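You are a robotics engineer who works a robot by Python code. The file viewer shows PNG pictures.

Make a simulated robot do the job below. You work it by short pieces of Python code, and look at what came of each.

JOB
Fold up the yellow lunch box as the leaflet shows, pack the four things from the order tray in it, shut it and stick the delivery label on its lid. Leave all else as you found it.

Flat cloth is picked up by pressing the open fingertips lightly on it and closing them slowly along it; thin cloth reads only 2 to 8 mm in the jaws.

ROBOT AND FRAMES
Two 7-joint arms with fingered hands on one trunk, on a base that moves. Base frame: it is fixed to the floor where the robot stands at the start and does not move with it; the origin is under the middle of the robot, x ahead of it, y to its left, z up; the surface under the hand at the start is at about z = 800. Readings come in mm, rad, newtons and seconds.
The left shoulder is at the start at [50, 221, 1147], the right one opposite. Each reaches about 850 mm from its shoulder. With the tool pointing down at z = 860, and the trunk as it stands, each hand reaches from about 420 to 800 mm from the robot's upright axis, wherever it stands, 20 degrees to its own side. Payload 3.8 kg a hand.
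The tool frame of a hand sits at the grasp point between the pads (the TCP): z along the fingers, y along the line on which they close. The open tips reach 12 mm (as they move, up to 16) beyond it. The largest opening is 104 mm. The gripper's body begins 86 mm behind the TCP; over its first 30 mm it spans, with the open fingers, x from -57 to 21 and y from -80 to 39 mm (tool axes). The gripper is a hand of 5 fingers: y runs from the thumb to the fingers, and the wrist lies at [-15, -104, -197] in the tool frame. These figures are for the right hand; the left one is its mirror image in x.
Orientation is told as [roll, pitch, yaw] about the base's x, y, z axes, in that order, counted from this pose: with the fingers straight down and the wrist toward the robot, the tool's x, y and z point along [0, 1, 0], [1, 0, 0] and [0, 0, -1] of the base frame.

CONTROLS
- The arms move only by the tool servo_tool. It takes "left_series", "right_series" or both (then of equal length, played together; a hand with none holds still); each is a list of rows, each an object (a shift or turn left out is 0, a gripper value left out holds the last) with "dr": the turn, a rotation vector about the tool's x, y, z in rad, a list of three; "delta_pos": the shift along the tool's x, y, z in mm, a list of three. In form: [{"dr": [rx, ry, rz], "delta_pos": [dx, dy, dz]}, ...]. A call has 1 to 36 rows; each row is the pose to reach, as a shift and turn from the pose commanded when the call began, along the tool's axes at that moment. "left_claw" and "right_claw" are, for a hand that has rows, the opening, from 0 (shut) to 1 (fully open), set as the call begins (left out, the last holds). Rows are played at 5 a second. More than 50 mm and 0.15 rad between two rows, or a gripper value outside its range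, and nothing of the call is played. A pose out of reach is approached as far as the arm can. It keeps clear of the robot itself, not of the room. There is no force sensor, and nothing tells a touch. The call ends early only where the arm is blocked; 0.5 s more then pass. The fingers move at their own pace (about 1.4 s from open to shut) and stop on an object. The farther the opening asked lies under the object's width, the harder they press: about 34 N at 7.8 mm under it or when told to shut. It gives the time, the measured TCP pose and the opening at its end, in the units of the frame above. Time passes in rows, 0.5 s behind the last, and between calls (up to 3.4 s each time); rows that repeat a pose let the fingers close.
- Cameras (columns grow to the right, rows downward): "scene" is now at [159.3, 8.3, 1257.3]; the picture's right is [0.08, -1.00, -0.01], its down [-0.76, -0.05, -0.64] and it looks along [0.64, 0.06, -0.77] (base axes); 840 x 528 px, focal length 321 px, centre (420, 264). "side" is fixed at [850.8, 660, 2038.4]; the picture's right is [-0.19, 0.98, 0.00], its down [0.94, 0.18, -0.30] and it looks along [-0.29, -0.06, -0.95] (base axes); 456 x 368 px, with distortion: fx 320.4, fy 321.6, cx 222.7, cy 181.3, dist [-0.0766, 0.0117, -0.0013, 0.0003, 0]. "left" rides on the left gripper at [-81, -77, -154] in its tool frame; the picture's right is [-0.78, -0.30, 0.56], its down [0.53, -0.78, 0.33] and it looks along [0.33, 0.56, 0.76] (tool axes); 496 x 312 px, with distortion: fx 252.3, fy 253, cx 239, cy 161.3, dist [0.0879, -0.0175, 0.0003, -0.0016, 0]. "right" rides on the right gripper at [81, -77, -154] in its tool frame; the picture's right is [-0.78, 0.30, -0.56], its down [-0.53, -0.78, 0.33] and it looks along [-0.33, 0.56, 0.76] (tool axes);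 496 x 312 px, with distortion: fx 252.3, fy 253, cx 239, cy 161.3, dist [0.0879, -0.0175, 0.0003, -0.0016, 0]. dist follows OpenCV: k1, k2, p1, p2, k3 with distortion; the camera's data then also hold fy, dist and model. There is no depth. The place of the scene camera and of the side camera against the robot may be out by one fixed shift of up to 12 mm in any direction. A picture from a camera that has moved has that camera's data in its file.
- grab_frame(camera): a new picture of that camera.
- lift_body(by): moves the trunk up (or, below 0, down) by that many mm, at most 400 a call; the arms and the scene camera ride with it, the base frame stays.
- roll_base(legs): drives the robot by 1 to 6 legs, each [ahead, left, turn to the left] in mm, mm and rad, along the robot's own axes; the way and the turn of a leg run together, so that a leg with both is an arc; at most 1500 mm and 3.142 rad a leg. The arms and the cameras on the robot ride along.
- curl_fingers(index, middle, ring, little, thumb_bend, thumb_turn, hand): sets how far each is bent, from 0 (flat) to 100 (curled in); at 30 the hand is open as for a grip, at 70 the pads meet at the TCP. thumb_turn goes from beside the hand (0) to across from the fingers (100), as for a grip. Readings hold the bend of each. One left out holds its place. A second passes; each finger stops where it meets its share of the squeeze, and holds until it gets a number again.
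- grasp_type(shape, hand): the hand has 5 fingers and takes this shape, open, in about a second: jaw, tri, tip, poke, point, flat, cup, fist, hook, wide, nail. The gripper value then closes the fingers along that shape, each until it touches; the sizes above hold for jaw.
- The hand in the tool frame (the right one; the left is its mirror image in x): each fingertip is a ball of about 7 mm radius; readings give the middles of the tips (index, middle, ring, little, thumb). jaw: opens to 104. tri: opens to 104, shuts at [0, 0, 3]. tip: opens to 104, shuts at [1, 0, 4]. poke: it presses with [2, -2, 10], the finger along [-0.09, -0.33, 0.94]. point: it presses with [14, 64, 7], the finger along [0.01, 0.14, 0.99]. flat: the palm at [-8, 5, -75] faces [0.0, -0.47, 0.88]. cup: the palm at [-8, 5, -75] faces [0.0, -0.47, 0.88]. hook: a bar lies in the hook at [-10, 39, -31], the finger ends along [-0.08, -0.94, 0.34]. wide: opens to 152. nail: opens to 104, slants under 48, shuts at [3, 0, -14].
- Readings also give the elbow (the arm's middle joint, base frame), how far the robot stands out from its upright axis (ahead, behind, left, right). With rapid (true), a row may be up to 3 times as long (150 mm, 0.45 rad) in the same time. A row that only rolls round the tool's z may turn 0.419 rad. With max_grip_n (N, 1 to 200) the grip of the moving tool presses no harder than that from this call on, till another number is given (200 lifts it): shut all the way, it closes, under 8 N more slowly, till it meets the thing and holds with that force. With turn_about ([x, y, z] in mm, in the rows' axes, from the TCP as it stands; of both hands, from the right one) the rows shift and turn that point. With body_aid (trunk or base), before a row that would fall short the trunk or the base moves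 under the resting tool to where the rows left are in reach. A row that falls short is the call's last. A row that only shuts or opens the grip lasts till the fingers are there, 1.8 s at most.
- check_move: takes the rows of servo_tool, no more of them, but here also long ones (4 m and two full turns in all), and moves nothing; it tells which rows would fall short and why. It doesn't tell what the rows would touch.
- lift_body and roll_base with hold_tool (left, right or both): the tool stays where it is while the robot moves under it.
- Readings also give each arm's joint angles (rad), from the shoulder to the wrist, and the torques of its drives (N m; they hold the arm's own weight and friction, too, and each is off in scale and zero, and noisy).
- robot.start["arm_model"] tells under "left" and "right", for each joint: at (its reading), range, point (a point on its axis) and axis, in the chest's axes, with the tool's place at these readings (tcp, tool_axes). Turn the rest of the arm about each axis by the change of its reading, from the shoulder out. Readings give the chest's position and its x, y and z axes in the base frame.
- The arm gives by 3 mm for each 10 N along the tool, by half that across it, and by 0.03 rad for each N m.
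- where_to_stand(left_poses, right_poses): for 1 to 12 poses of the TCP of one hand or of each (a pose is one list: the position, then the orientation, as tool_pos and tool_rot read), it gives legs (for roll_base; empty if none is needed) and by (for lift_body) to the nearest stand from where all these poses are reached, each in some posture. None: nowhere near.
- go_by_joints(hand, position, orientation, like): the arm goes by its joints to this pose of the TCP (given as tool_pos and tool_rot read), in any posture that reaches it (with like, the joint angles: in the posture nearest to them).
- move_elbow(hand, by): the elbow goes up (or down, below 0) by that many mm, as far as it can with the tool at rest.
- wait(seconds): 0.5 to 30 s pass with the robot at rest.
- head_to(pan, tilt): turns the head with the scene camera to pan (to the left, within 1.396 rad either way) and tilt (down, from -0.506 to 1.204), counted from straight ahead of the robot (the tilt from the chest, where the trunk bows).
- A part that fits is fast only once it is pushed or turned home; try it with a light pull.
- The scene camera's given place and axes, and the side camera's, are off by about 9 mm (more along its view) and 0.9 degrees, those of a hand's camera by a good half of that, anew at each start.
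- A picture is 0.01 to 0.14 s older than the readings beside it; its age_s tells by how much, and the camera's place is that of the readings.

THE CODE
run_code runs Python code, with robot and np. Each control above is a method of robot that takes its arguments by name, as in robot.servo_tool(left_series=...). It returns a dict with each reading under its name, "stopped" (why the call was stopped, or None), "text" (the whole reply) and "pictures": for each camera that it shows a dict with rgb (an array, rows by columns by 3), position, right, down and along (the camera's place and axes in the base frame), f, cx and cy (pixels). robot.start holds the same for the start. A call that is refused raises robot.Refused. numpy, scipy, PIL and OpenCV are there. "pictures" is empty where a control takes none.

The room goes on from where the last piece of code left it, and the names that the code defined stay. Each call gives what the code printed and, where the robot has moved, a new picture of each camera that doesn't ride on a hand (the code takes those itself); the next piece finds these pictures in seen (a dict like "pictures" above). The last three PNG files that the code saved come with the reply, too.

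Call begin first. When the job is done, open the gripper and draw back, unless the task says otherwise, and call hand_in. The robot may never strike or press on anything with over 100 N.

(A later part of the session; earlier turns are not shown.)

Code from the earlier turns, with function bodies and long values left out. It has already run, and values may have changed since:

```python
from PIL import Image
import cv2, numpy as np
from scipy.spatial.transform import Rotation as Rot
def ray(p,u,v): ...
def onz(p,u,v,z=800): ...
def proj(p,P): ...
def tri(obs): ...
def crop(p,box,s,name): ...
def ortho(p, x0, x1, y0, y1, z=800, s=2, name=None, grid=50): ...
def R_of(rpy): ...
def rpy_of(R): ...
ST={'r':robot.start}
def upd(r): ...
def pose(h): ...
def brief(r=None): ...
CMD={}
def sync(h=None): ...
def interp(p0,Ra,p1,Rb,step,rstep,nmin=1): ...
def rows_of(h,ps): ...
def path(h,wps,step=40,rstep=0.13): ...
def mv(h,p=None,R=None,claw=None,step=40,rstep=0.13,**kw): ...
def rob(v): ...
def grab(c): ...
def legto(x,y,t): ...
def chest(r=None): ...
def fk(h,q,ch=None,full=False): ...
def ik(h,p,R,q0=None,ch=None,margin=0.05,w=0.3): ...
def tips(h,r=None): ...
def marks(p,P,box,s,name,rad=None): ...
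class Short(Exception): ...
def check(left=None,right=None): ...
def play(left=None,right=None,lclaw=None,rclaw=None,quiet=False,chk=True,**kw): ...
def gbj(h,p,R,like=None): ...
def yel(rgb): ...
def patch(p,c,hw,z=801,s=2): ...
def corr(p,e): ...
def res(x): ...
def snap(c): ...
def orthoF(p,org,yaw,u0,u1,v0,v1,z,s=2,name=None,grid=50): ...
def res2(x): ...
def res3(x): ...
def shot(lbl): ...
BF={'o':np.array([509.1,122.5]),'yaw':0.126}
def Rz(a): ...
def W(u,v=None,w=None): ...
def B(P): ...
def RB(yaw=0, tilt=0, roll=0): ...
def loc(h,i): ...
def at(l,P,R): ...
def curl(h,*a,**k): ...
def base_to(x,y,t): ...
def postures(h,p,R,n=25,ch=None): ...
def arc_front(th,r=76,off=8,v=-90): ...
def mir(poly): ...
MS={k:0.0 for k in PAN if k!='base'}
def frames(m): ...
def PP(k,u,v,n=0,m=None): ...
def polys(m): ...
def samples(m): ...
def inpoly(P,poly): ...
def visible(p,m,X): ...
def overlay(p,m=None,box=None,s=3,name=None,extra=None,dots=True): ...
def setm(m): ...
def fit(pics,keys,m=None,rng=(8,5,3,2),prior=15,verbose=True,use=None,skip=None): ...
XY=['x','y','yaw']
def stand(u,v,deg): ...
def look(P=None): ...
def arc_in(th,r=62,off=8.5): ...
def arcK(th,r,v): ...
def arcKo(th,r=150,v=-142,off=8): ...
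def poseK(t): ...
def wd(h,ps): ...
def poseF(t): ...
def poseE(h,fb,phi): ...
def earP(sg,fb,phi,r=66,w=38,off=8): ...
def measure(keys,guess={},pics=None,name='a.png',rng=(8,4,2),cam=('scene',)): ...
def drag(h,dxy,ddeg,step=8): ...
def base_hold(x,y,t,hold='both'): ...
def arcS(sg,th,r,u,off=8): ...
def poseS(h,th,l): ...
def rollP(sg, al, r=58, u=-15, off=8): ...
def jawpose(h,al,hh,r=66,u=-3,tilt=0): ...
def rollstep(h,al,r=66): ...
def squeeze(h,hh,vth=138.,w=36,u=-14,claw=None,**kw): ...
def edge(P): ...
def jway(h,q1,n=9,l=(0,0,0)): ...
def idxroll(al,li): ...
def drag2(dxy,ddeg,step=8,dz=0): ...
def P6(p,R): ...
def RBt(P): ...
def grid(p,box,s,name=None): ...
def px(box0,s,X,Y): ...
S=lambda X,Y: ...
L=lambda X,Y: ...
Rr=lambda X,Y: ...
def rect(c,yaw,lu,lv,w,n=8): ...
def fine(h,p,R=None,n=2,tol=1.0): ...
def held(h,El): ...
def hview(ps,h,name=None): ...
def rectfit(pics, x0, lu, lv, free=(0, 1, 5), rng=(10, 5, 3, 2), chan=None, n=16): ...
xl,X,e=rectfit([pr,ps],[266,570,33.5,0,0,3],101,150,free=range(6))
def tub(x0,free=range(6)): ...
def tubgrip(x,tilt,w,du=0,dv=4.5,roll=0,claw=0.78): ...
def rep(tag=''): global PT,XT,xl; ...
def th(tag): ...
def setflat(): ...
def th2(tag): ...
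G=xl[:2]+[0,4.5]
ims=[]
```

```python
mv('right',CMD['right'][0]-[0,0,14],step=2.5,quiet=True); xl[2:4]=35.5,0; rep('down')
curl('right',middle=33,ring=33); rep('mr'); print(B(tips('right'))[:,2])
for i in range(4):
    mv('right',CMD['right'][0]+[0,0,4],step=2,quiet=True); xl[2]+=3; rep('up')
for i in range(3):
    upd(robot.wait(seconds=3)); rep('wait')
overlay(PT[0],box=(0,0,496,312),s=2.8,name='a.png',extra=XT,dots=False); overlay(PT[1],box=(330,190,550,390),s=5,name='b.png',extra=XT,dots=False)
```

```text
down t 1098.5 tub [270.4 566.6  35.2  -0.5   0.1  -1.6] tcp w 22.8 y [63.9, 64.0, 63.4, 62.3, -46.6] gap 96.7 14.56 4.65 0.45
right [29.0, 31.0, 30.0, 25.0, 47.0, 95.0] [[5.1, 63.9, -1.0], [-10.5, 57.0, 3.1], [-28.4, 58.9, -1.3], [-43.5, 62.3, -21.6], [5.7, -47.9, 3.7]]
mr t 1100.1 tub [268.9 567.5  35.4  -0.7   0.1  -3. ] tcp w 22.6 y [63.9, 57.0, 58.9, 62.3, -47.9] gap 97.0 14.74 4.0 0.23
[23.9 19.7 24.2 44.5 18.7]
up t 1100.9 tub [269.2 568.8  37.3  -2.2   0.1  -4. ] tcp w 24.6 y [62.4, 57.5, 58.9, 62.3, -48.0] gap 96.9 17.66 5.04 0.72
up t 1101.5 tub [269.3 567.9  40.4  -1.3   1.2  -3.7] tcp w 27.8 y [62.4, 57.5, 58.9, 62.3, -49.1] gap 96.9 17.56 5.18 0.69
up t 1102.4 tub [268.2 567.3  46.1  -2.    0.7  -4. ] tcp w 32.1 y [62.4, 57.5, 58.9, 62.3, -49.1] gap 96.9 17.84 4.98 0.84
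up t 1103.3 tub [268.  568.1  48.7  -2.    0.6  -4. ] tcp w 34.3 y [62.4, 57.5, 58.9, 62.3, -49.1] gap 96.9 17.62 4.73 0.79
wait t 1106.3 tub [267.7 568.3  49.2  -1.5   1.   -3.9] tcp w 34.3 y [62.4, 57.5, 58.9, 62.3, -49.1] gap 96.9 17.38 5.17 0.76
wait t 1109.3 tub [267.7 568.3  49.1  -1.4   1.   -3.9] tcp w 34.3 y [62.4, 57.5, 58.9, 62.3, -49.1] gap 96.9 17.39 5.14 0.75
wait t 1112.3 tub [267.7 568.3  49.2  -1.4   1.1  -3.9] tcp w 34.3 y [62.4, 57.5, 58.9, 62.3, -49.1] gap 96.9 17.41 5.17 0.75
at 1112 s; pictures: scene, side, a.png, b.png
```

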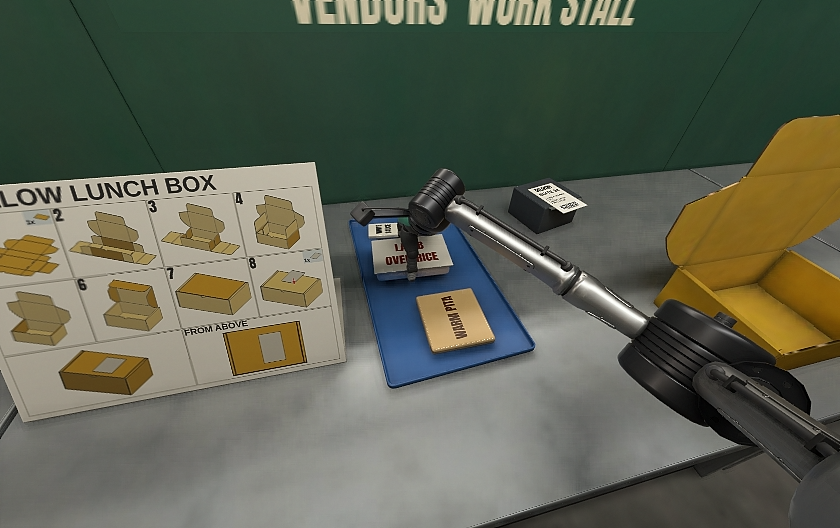

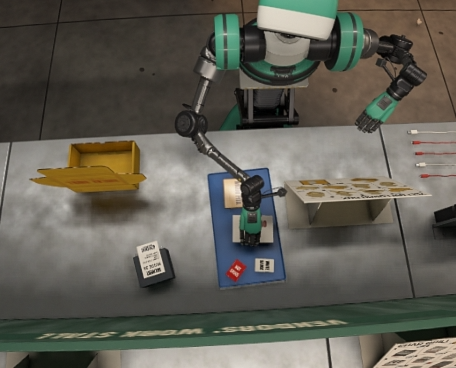

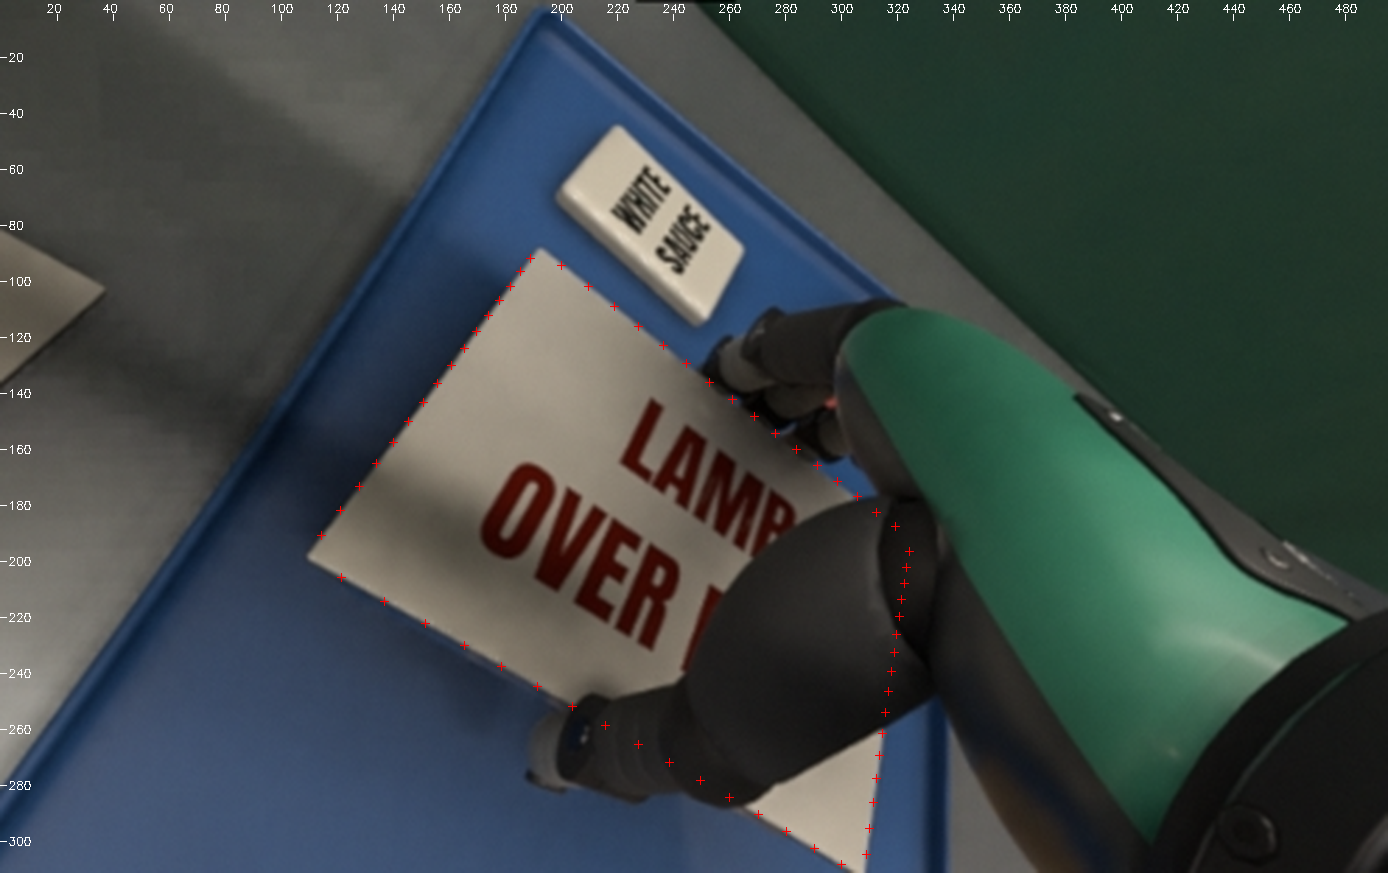

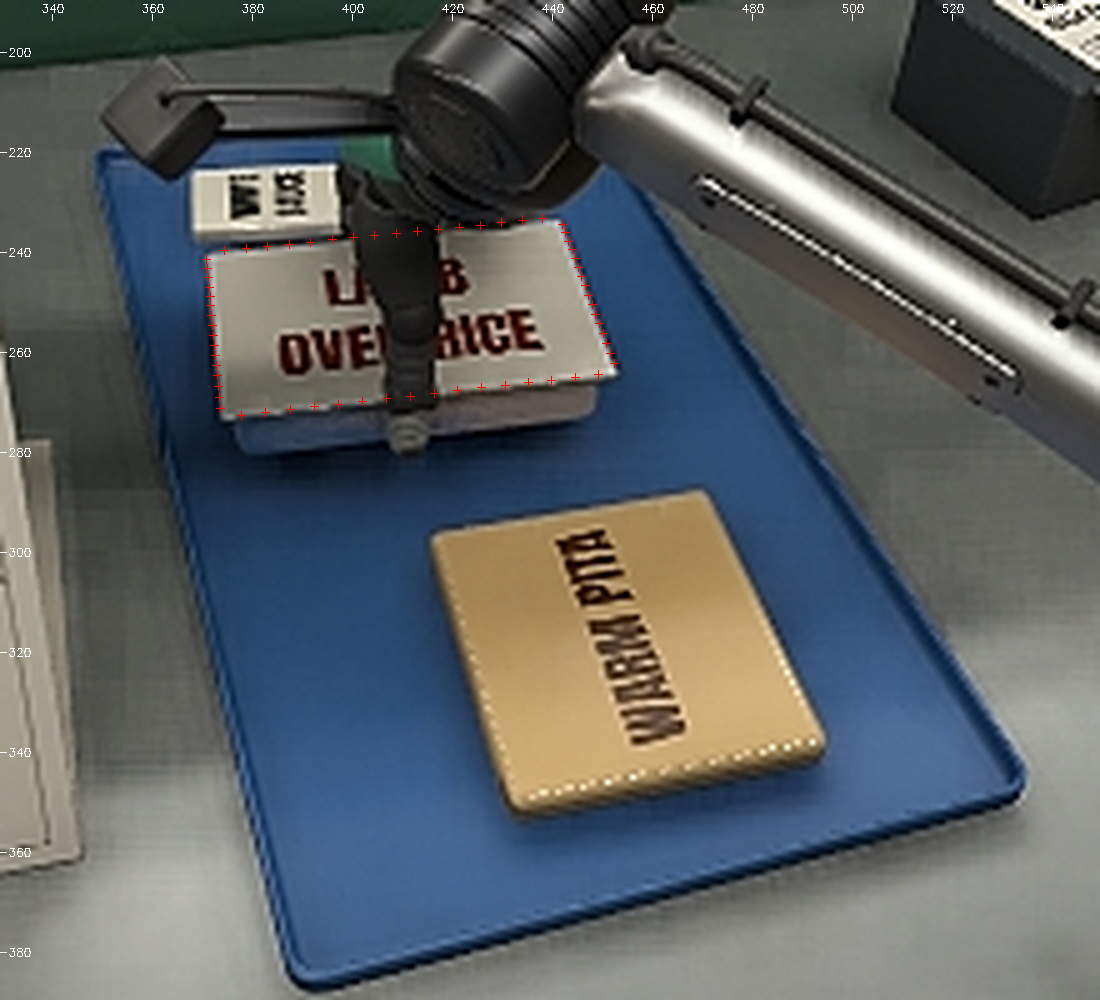

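```python
def inhand(x):
    p,R=pose('right'); Rt=Rz(BF['yaw'])@Rot.from_euler('xyz',x[3:],degrees=True).as_matrix(); return (W(x[:3])-p)@R,R.T@Rt
def fromhand(IH):
    p,R=pose('right'); return np.r_[B(p+R@IH[0]),Rot.from_matrix(Rz(BF['yaw']).T@R@IH[1]).as_euler('xyz',degrees=True)]
IH=inhand(xl)
def rep2(tag=''):
    global xl,PT,XT
    x0=fromhand(IH); PT=[snap('right')]; xl,XT,e=rectfit(PT,x0,101,150,free=range(6),rng=(6,3,2)); print(tag,'slip',xl-x0,ST['r']['right_fingertips'],ST['r']['right_finger_gap'])
rep2()
p,R=CMD['right']
play(right=path('right',[p+d for d in ([0,-25,5],[-10,0,0],[0,-25,8],[0,0,0],[0,0,12],[0,0,0])],step=20),quiet=True); rep2('shake')
upd(robot.wait(seconds=8)); rep2('wait')
overlay(PT[0],box=(0,0,496,312),s=2.8,name='a.png',extra=XT,dots=False)
```

```text
slip [-0.  -0.   0.3 -0.1 -0.1 -0. ] [[6.1, 62.4, 0.5], [-11.0, 57.5, 3.7], [-28.4, 58.9, -1.3], [-43.5, 62.3, -21.6], [6.8, -49.1, 3.0]] 96.9
shake slip [ 1.5  0.6 -0.6  0.1  0.5 -0.1] [[6.1, 62.4, 0.5], [-11.0, 57.5, 3.7], [-28.8, 58.9, -1.0], [-43.5, 62.3, -21.6], [6.8, -49.1, 3.0]] 97.0
wait slip [ 1.5  0.5 -0.6  0.   0.3 -0.1] [[6.1, 62.4, 0.5], [-11.0, 57.5, 3.7], [-28.8, 58.9, -1.0], [-43.5, 62.3, -21.6], [6.8, -49.1, 3.0]] 97.0
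at 1123 s; pictures: scene, side, a.png
```

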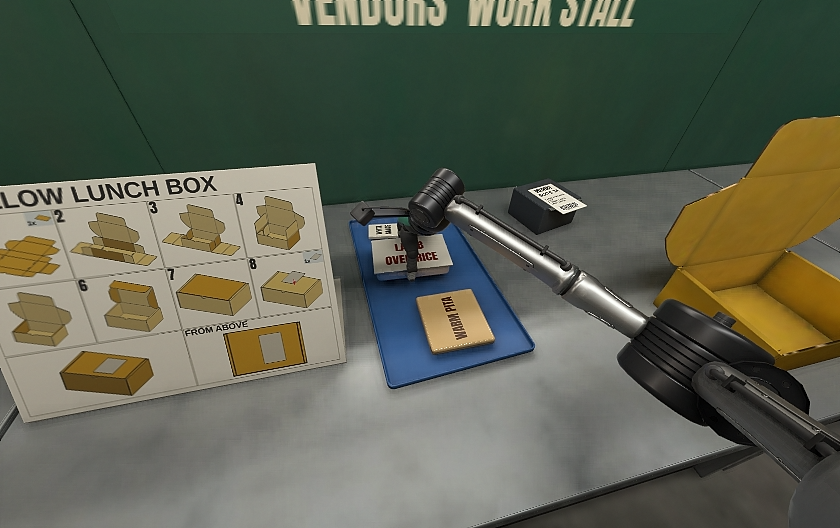

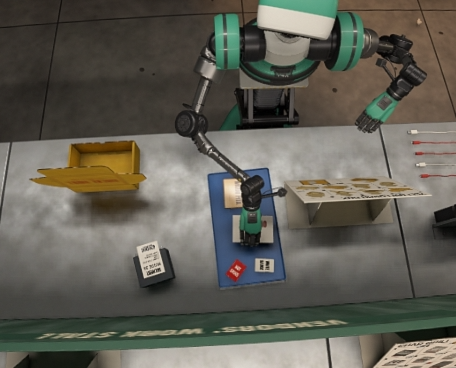

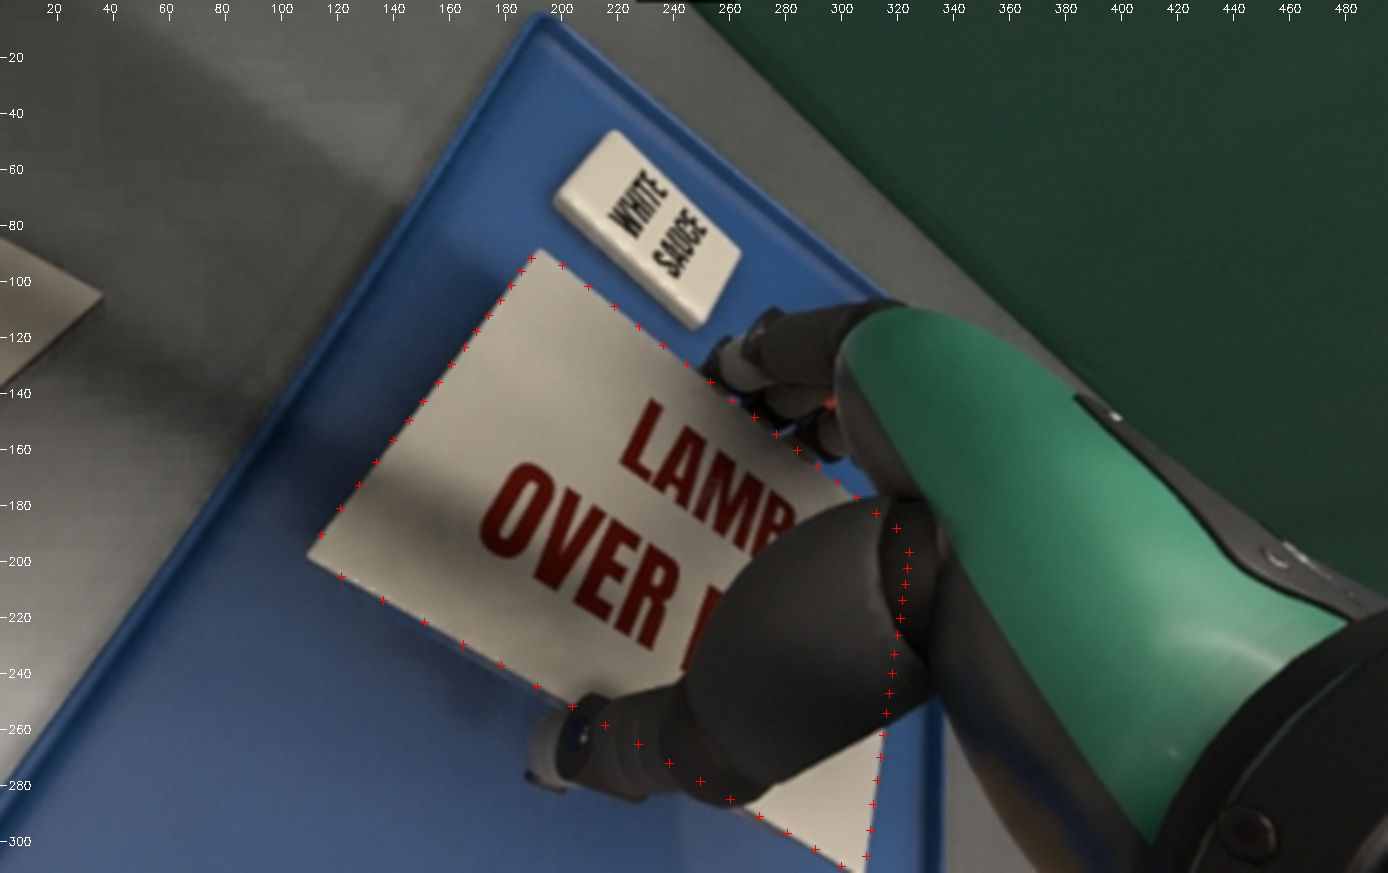

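```python
R=RB(3)
play(right=path('right',[(W(262,540,44),R),(W(235,420,44),R),(W(170,330,42),R),(W(110,325,38),R)],step=14)); rep2('carry'); print(B(ST['r']['right_elbow']))
look(W(50,150,50))
base_hold(*W(-470,420,0)[:2],BF['yaw'],hold='right'); rep2('base'); print(B(ST['r']['right_elbow']),B(pose('right')[0]))
look(W(30,120,50)); ps=snap('scene'); m=fit([ps],XY,dict(MS),rng=(6,3,2)); overlay(ps,m,name='a.png')
```

```text
right [544.2 451.5 839.6] [-0.002, -0.001, 0.292] err [-2.3 -2.6  1.1] 0.002 gap 97.0 q [0.48, 1.56, -0.6, 2.03, 1.07, -0.76, 0.61]
carry slip [ 1.6  1.6 -2.6 -0.7  0.2 -0.5] [[6.1, 62.4, 0.5], [-11.0, 57.5, 3.7], [-28.8, 58.9, -1.0], [-43.5, 62.3, -21.6], [6.8, -49.1, 3.0]] 97.0
[-294.5  186.1  319.2]
base [-40.2, 413.9, 0.251] None
base slip [ 1.2 -0.7 -1.7 -0.8  0.3 -0.4] [[6.1, 62.4, 0.5], [-11.0, 57.5, 3.7], [-28.8, 58.9, -1.0], [-43.5, 62.3, -21.6], [6.8, -49.1, 3.0]] 97.0
[-214.1   67.1  164.7] [109.5 324.3  38.7]
{'x': 515.2, 'y': 111.7, 'yaw': 13.4} med 0.26
at 1138 s; pictures: scene, side, a.png
```

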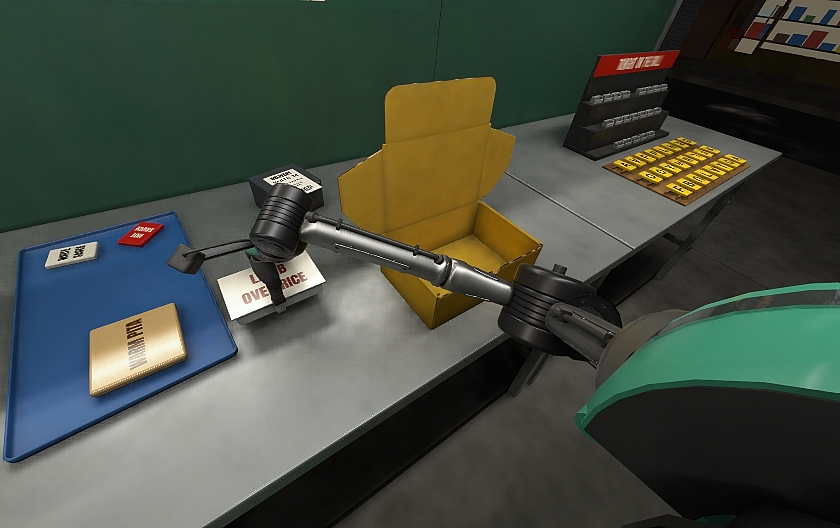

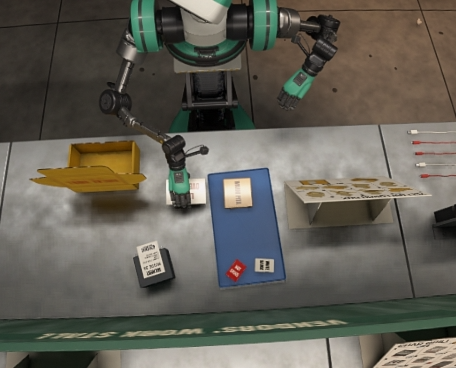

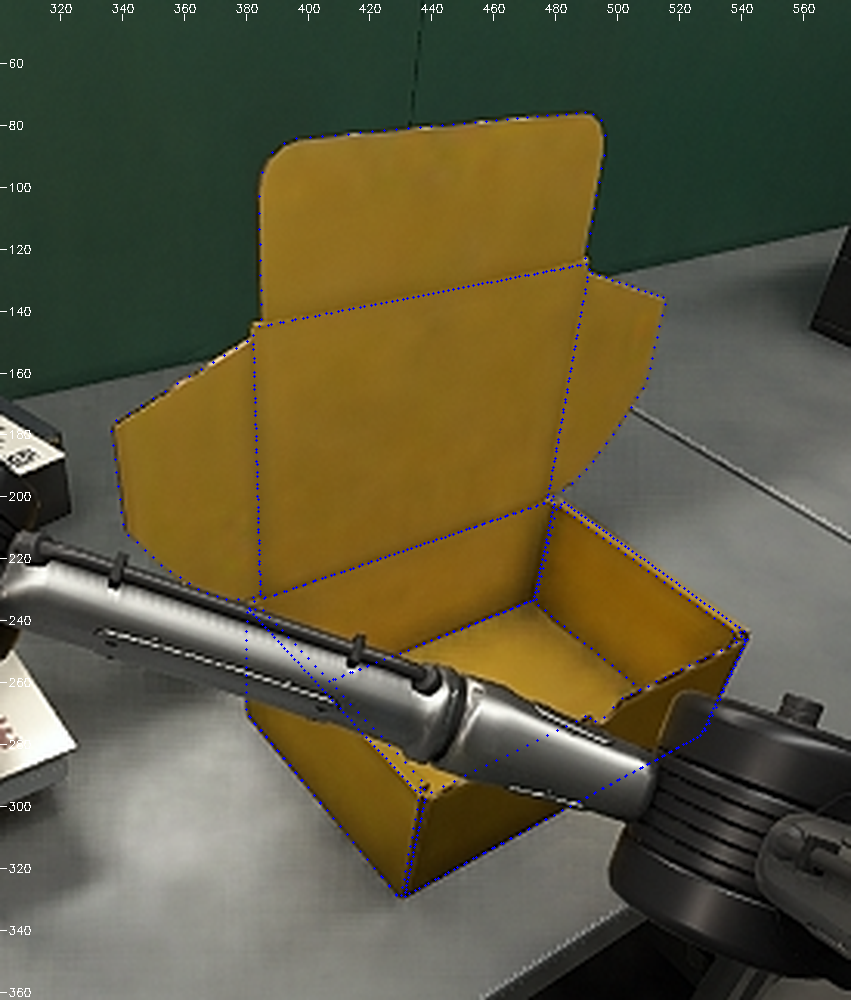

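```python
setm(m); R=RB(3.0)
wp=[(W(60,300,50),R),(W(-5,260,70),R),(W(-5,245,125),R),(W(-3,120,127),R),(W(-2,4,125),R)]
print(check(right=path('right',wp+[(W(-2,4,21),R)],step=30)),wd('right',wp))
play(right=path('right',wp,step=16)); rep2('over'); print(xl)
fine('right',W(-2,4,125))
look(W(0,0,60)); ps=snap('scene'); overlay(ps,name='a.png',extra=XT); overlay(PT[0],box=(0,0,496,312),s=2.8,name='b.png',extra=XT)
```

```text
(True, 'every row is in reach') [384, 311, 303, 321, 375]
right [511.3 115.2 926.2] [0.003, -0.003, 0.286] err [-1.1  0.1  0.7] 0.004 gap 97.1 q [0.57, 1.9, -0.61, 2.04, 1.54, -0.66, 0.38]
over slip [ 1.5  0.5 -3.5 -1.8  0.4 -0.8] [[6.1, 62.4, 0.5], [-11.0, 57.5, 3.7], [-28.6, 58.1, 0.3], [-43.5, 62.3, -21.6], [6.8, -49.1, 3.0]] 97.1
[  2.8   3.1 137.1  -2.9   1.4  -0.6]
fine [-0.8 -0.   0.2]
at 1146 s; pictures: scene, side, a.png, b.png
```

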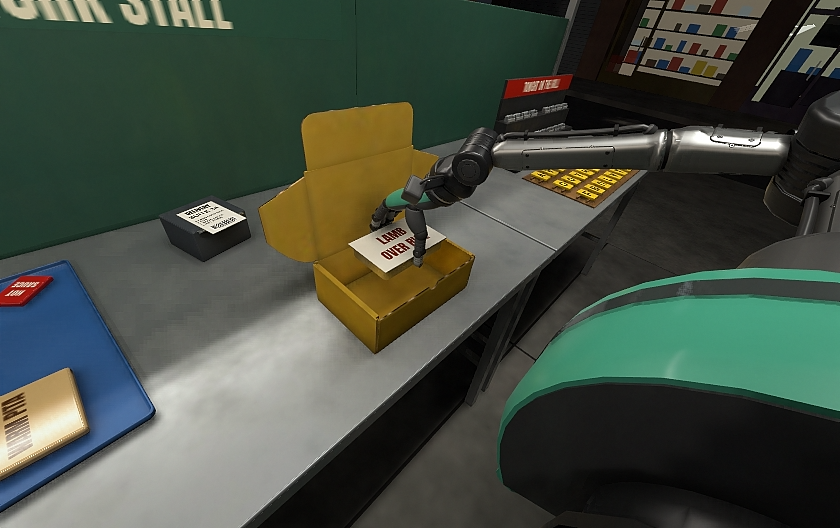

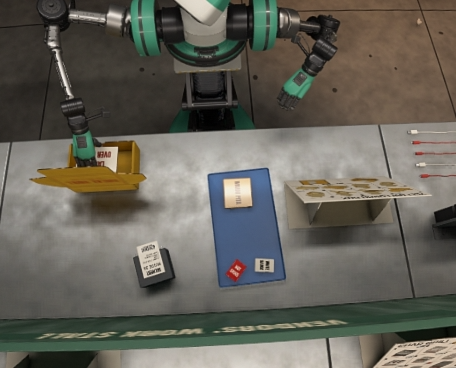

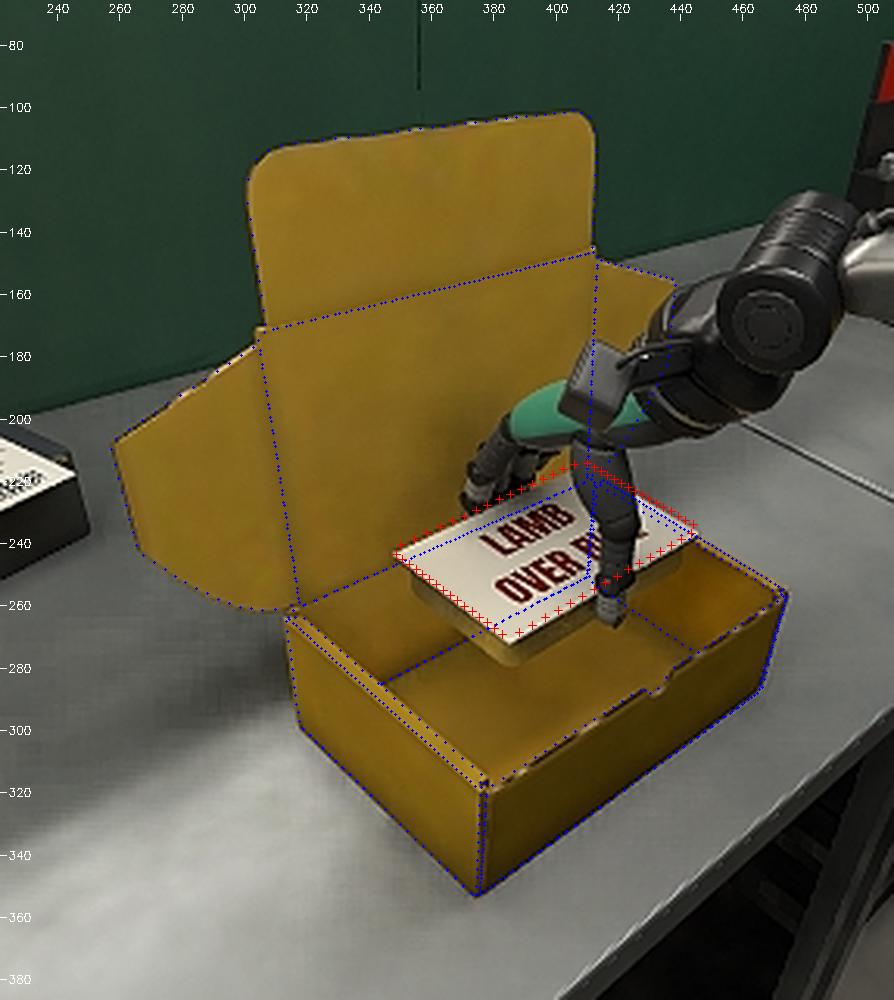

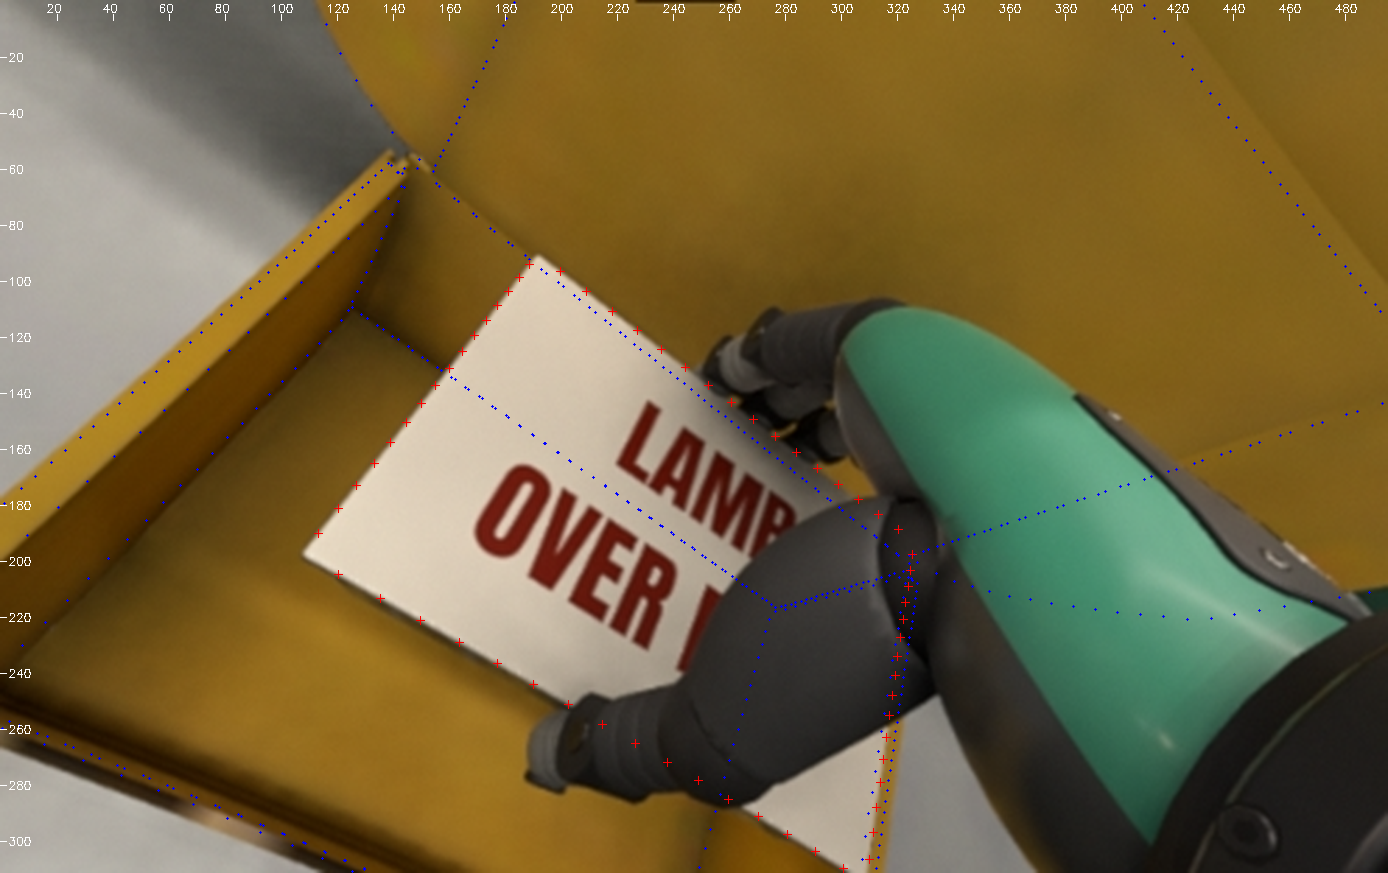

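```python
play(right=path('right',[(W(-2,4,40),R)],step=12)); play(right=path('right',[(W(-2,4,21),R)],step=4)); rep2('down'); print(xl)
curl('right',middle=28,ring=28,thumb_bend=28)
ps=snap('scene'); overlay(ps,name='a.png',extra=XT); pr=snap('right'); overlay(pr,box=(0,0,496,312),s=2.8,name='b.png',extra=XT)
```

```text
right [513.7 113.5 839.5] [0.003, -0.002, 0.286] err [ 1.3 -1.6 -1. ] 0.004 gap 97.1 q [0.47, 1.76, -0.7, 1.99, 1.26, -0.54, 0.52]
right [511.3 114.8 823.3] [0.003, -0.005, 0.286] err [-1.1 -0.3  1.8] 0.006 gap 97.1 q [0.45, 1.73, -0.72, 1.98, 1.19, -0.52, 0.55]
down slip [ 0.8 -0.  -3.9  0.8 -0.7 -1.3] [[6.1, 62.4, 0.5], [-11.0, 57.5, 3.7], [-28.6, 58.1, 0.3], [-43.5, 62.3, -21.6], [6.8, -49.1, 3.0]] 97.1
[ 1.9  2.2 33.8 -0.3  0.2 -1. ]
right [28.0, 28.0, 28.0, 25.0, 24.0, 94.0] [[6.2, 64.4, -1.3], [-11.2, 62.0, 4.3], [-29.4, 63.1, -1.4], [-43.5, 62.3, -21.6], [4.3, -67.5, -0.5]]
at 1152 s; pictures: scene, side, a.png, b.png
```

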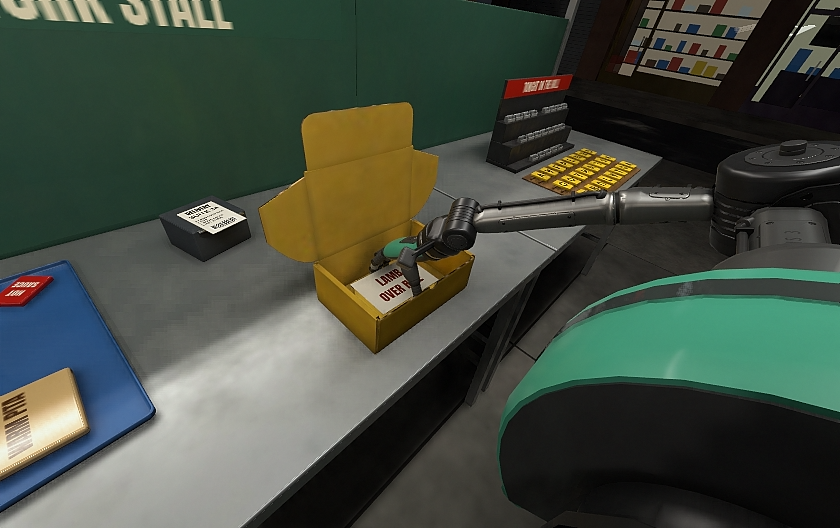

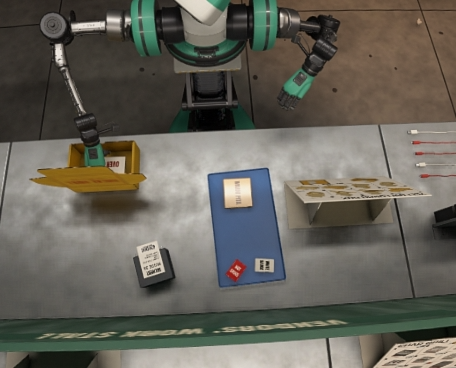

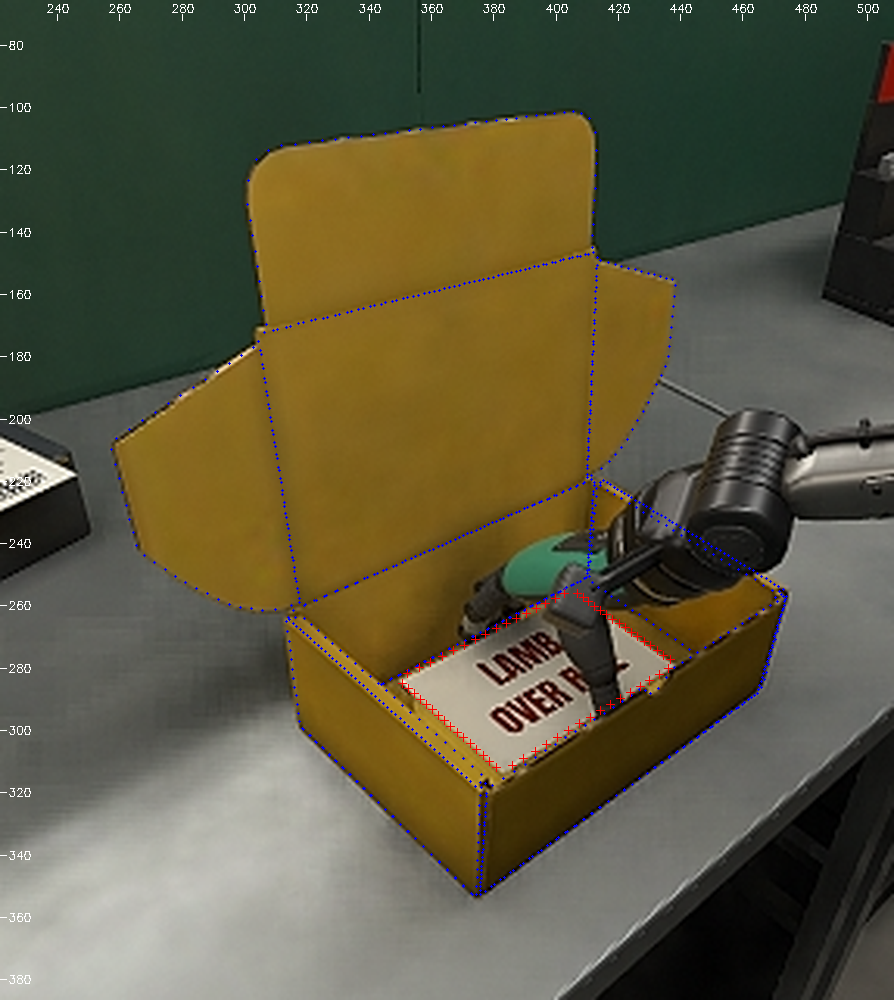

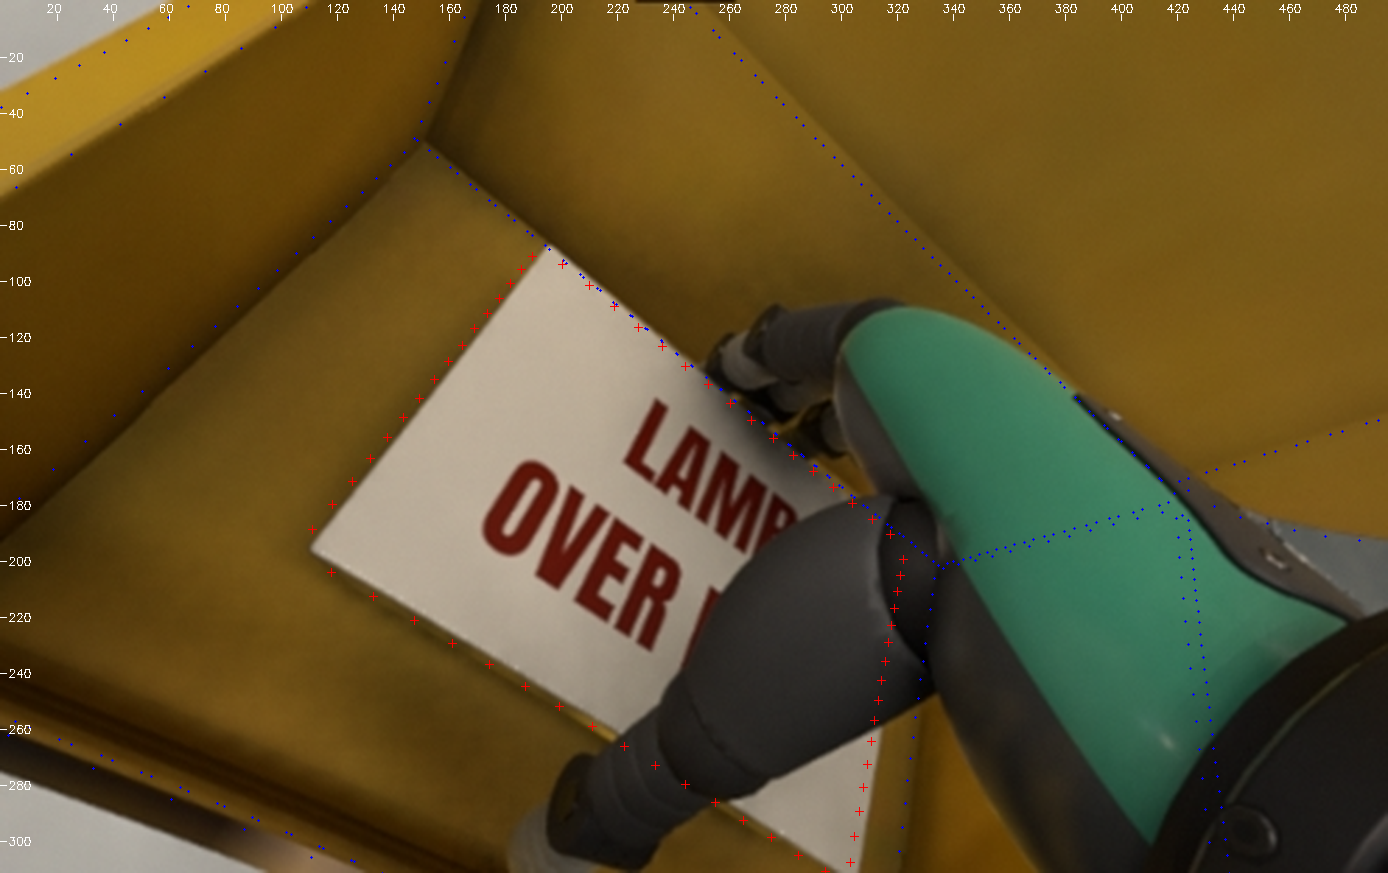

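```python
play(right=path('right',[(W(1,4,24),R),(W(1,4,60),R),(W(-3,4,135),R)],step=7))
pr=snap('right'); ps=snap('scene'); xl,XT,e=rectfit([pr,ps],[4,1,34,0,0,-1],101,150,free=(0,1,2,5),rng=(6,3,2),chan=lambda a:a[...,2]); print('tub',xl,e)
overlay(ps,name='c.png',extra=XT)
play(right=path('right',[(W(-20,100,150),RB(15)),(W(-10,300,140),RB(50)),(W(40,420,120),RB(80))],step=30),rclaw=0.83)
base_hold(*W(-420,560,0)[:2],BF['yaw'],hold='right')
look(W(120,520,0)); ps=snap('scene'); pr=snap('right')
xp,XP,e=rectfit([pr,ps],[121,527,13,0,0,1],120,110,free=(0,1,2,5),rng=(10,6,3,2)); print('pita',xp,e)
overlay(pr,box=(0,0,496,312),s=2.8,name='a.png',extra=XP,dots=False); overlay(ps,box=(330,170,550,370),s=5,name='b.png',extra=XP,dots=False)
```

```text
right [513.4 115.2 936.6] [0.001, -0.003, 0.286] err [2.  0.3 1.1] 0.003 gap 110.0 q [0.59, 1.91, -0.6, 2.04, 1.56, -0.68, 0.36]
tub [ 3.   2.9 32.9  0.   0.  -1.1] 0.22917598595039745
right [456.2 528.1 921.3] [-0.002, -0.002, 1.633] err [-0.9 -1.5  0.8] 0.005 gap 124.4 q [1.12, 0.46, -0.81, 1.67, 1.32, -1.44, -0.47]
base [-20.2, 553.7, 0.224] None
pita [119.2 523.3  12.7   0.    0.    0.5] 0.4585354656087155
at 1165 s; pictures: scene, side, c.png, a.png, b.png
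```

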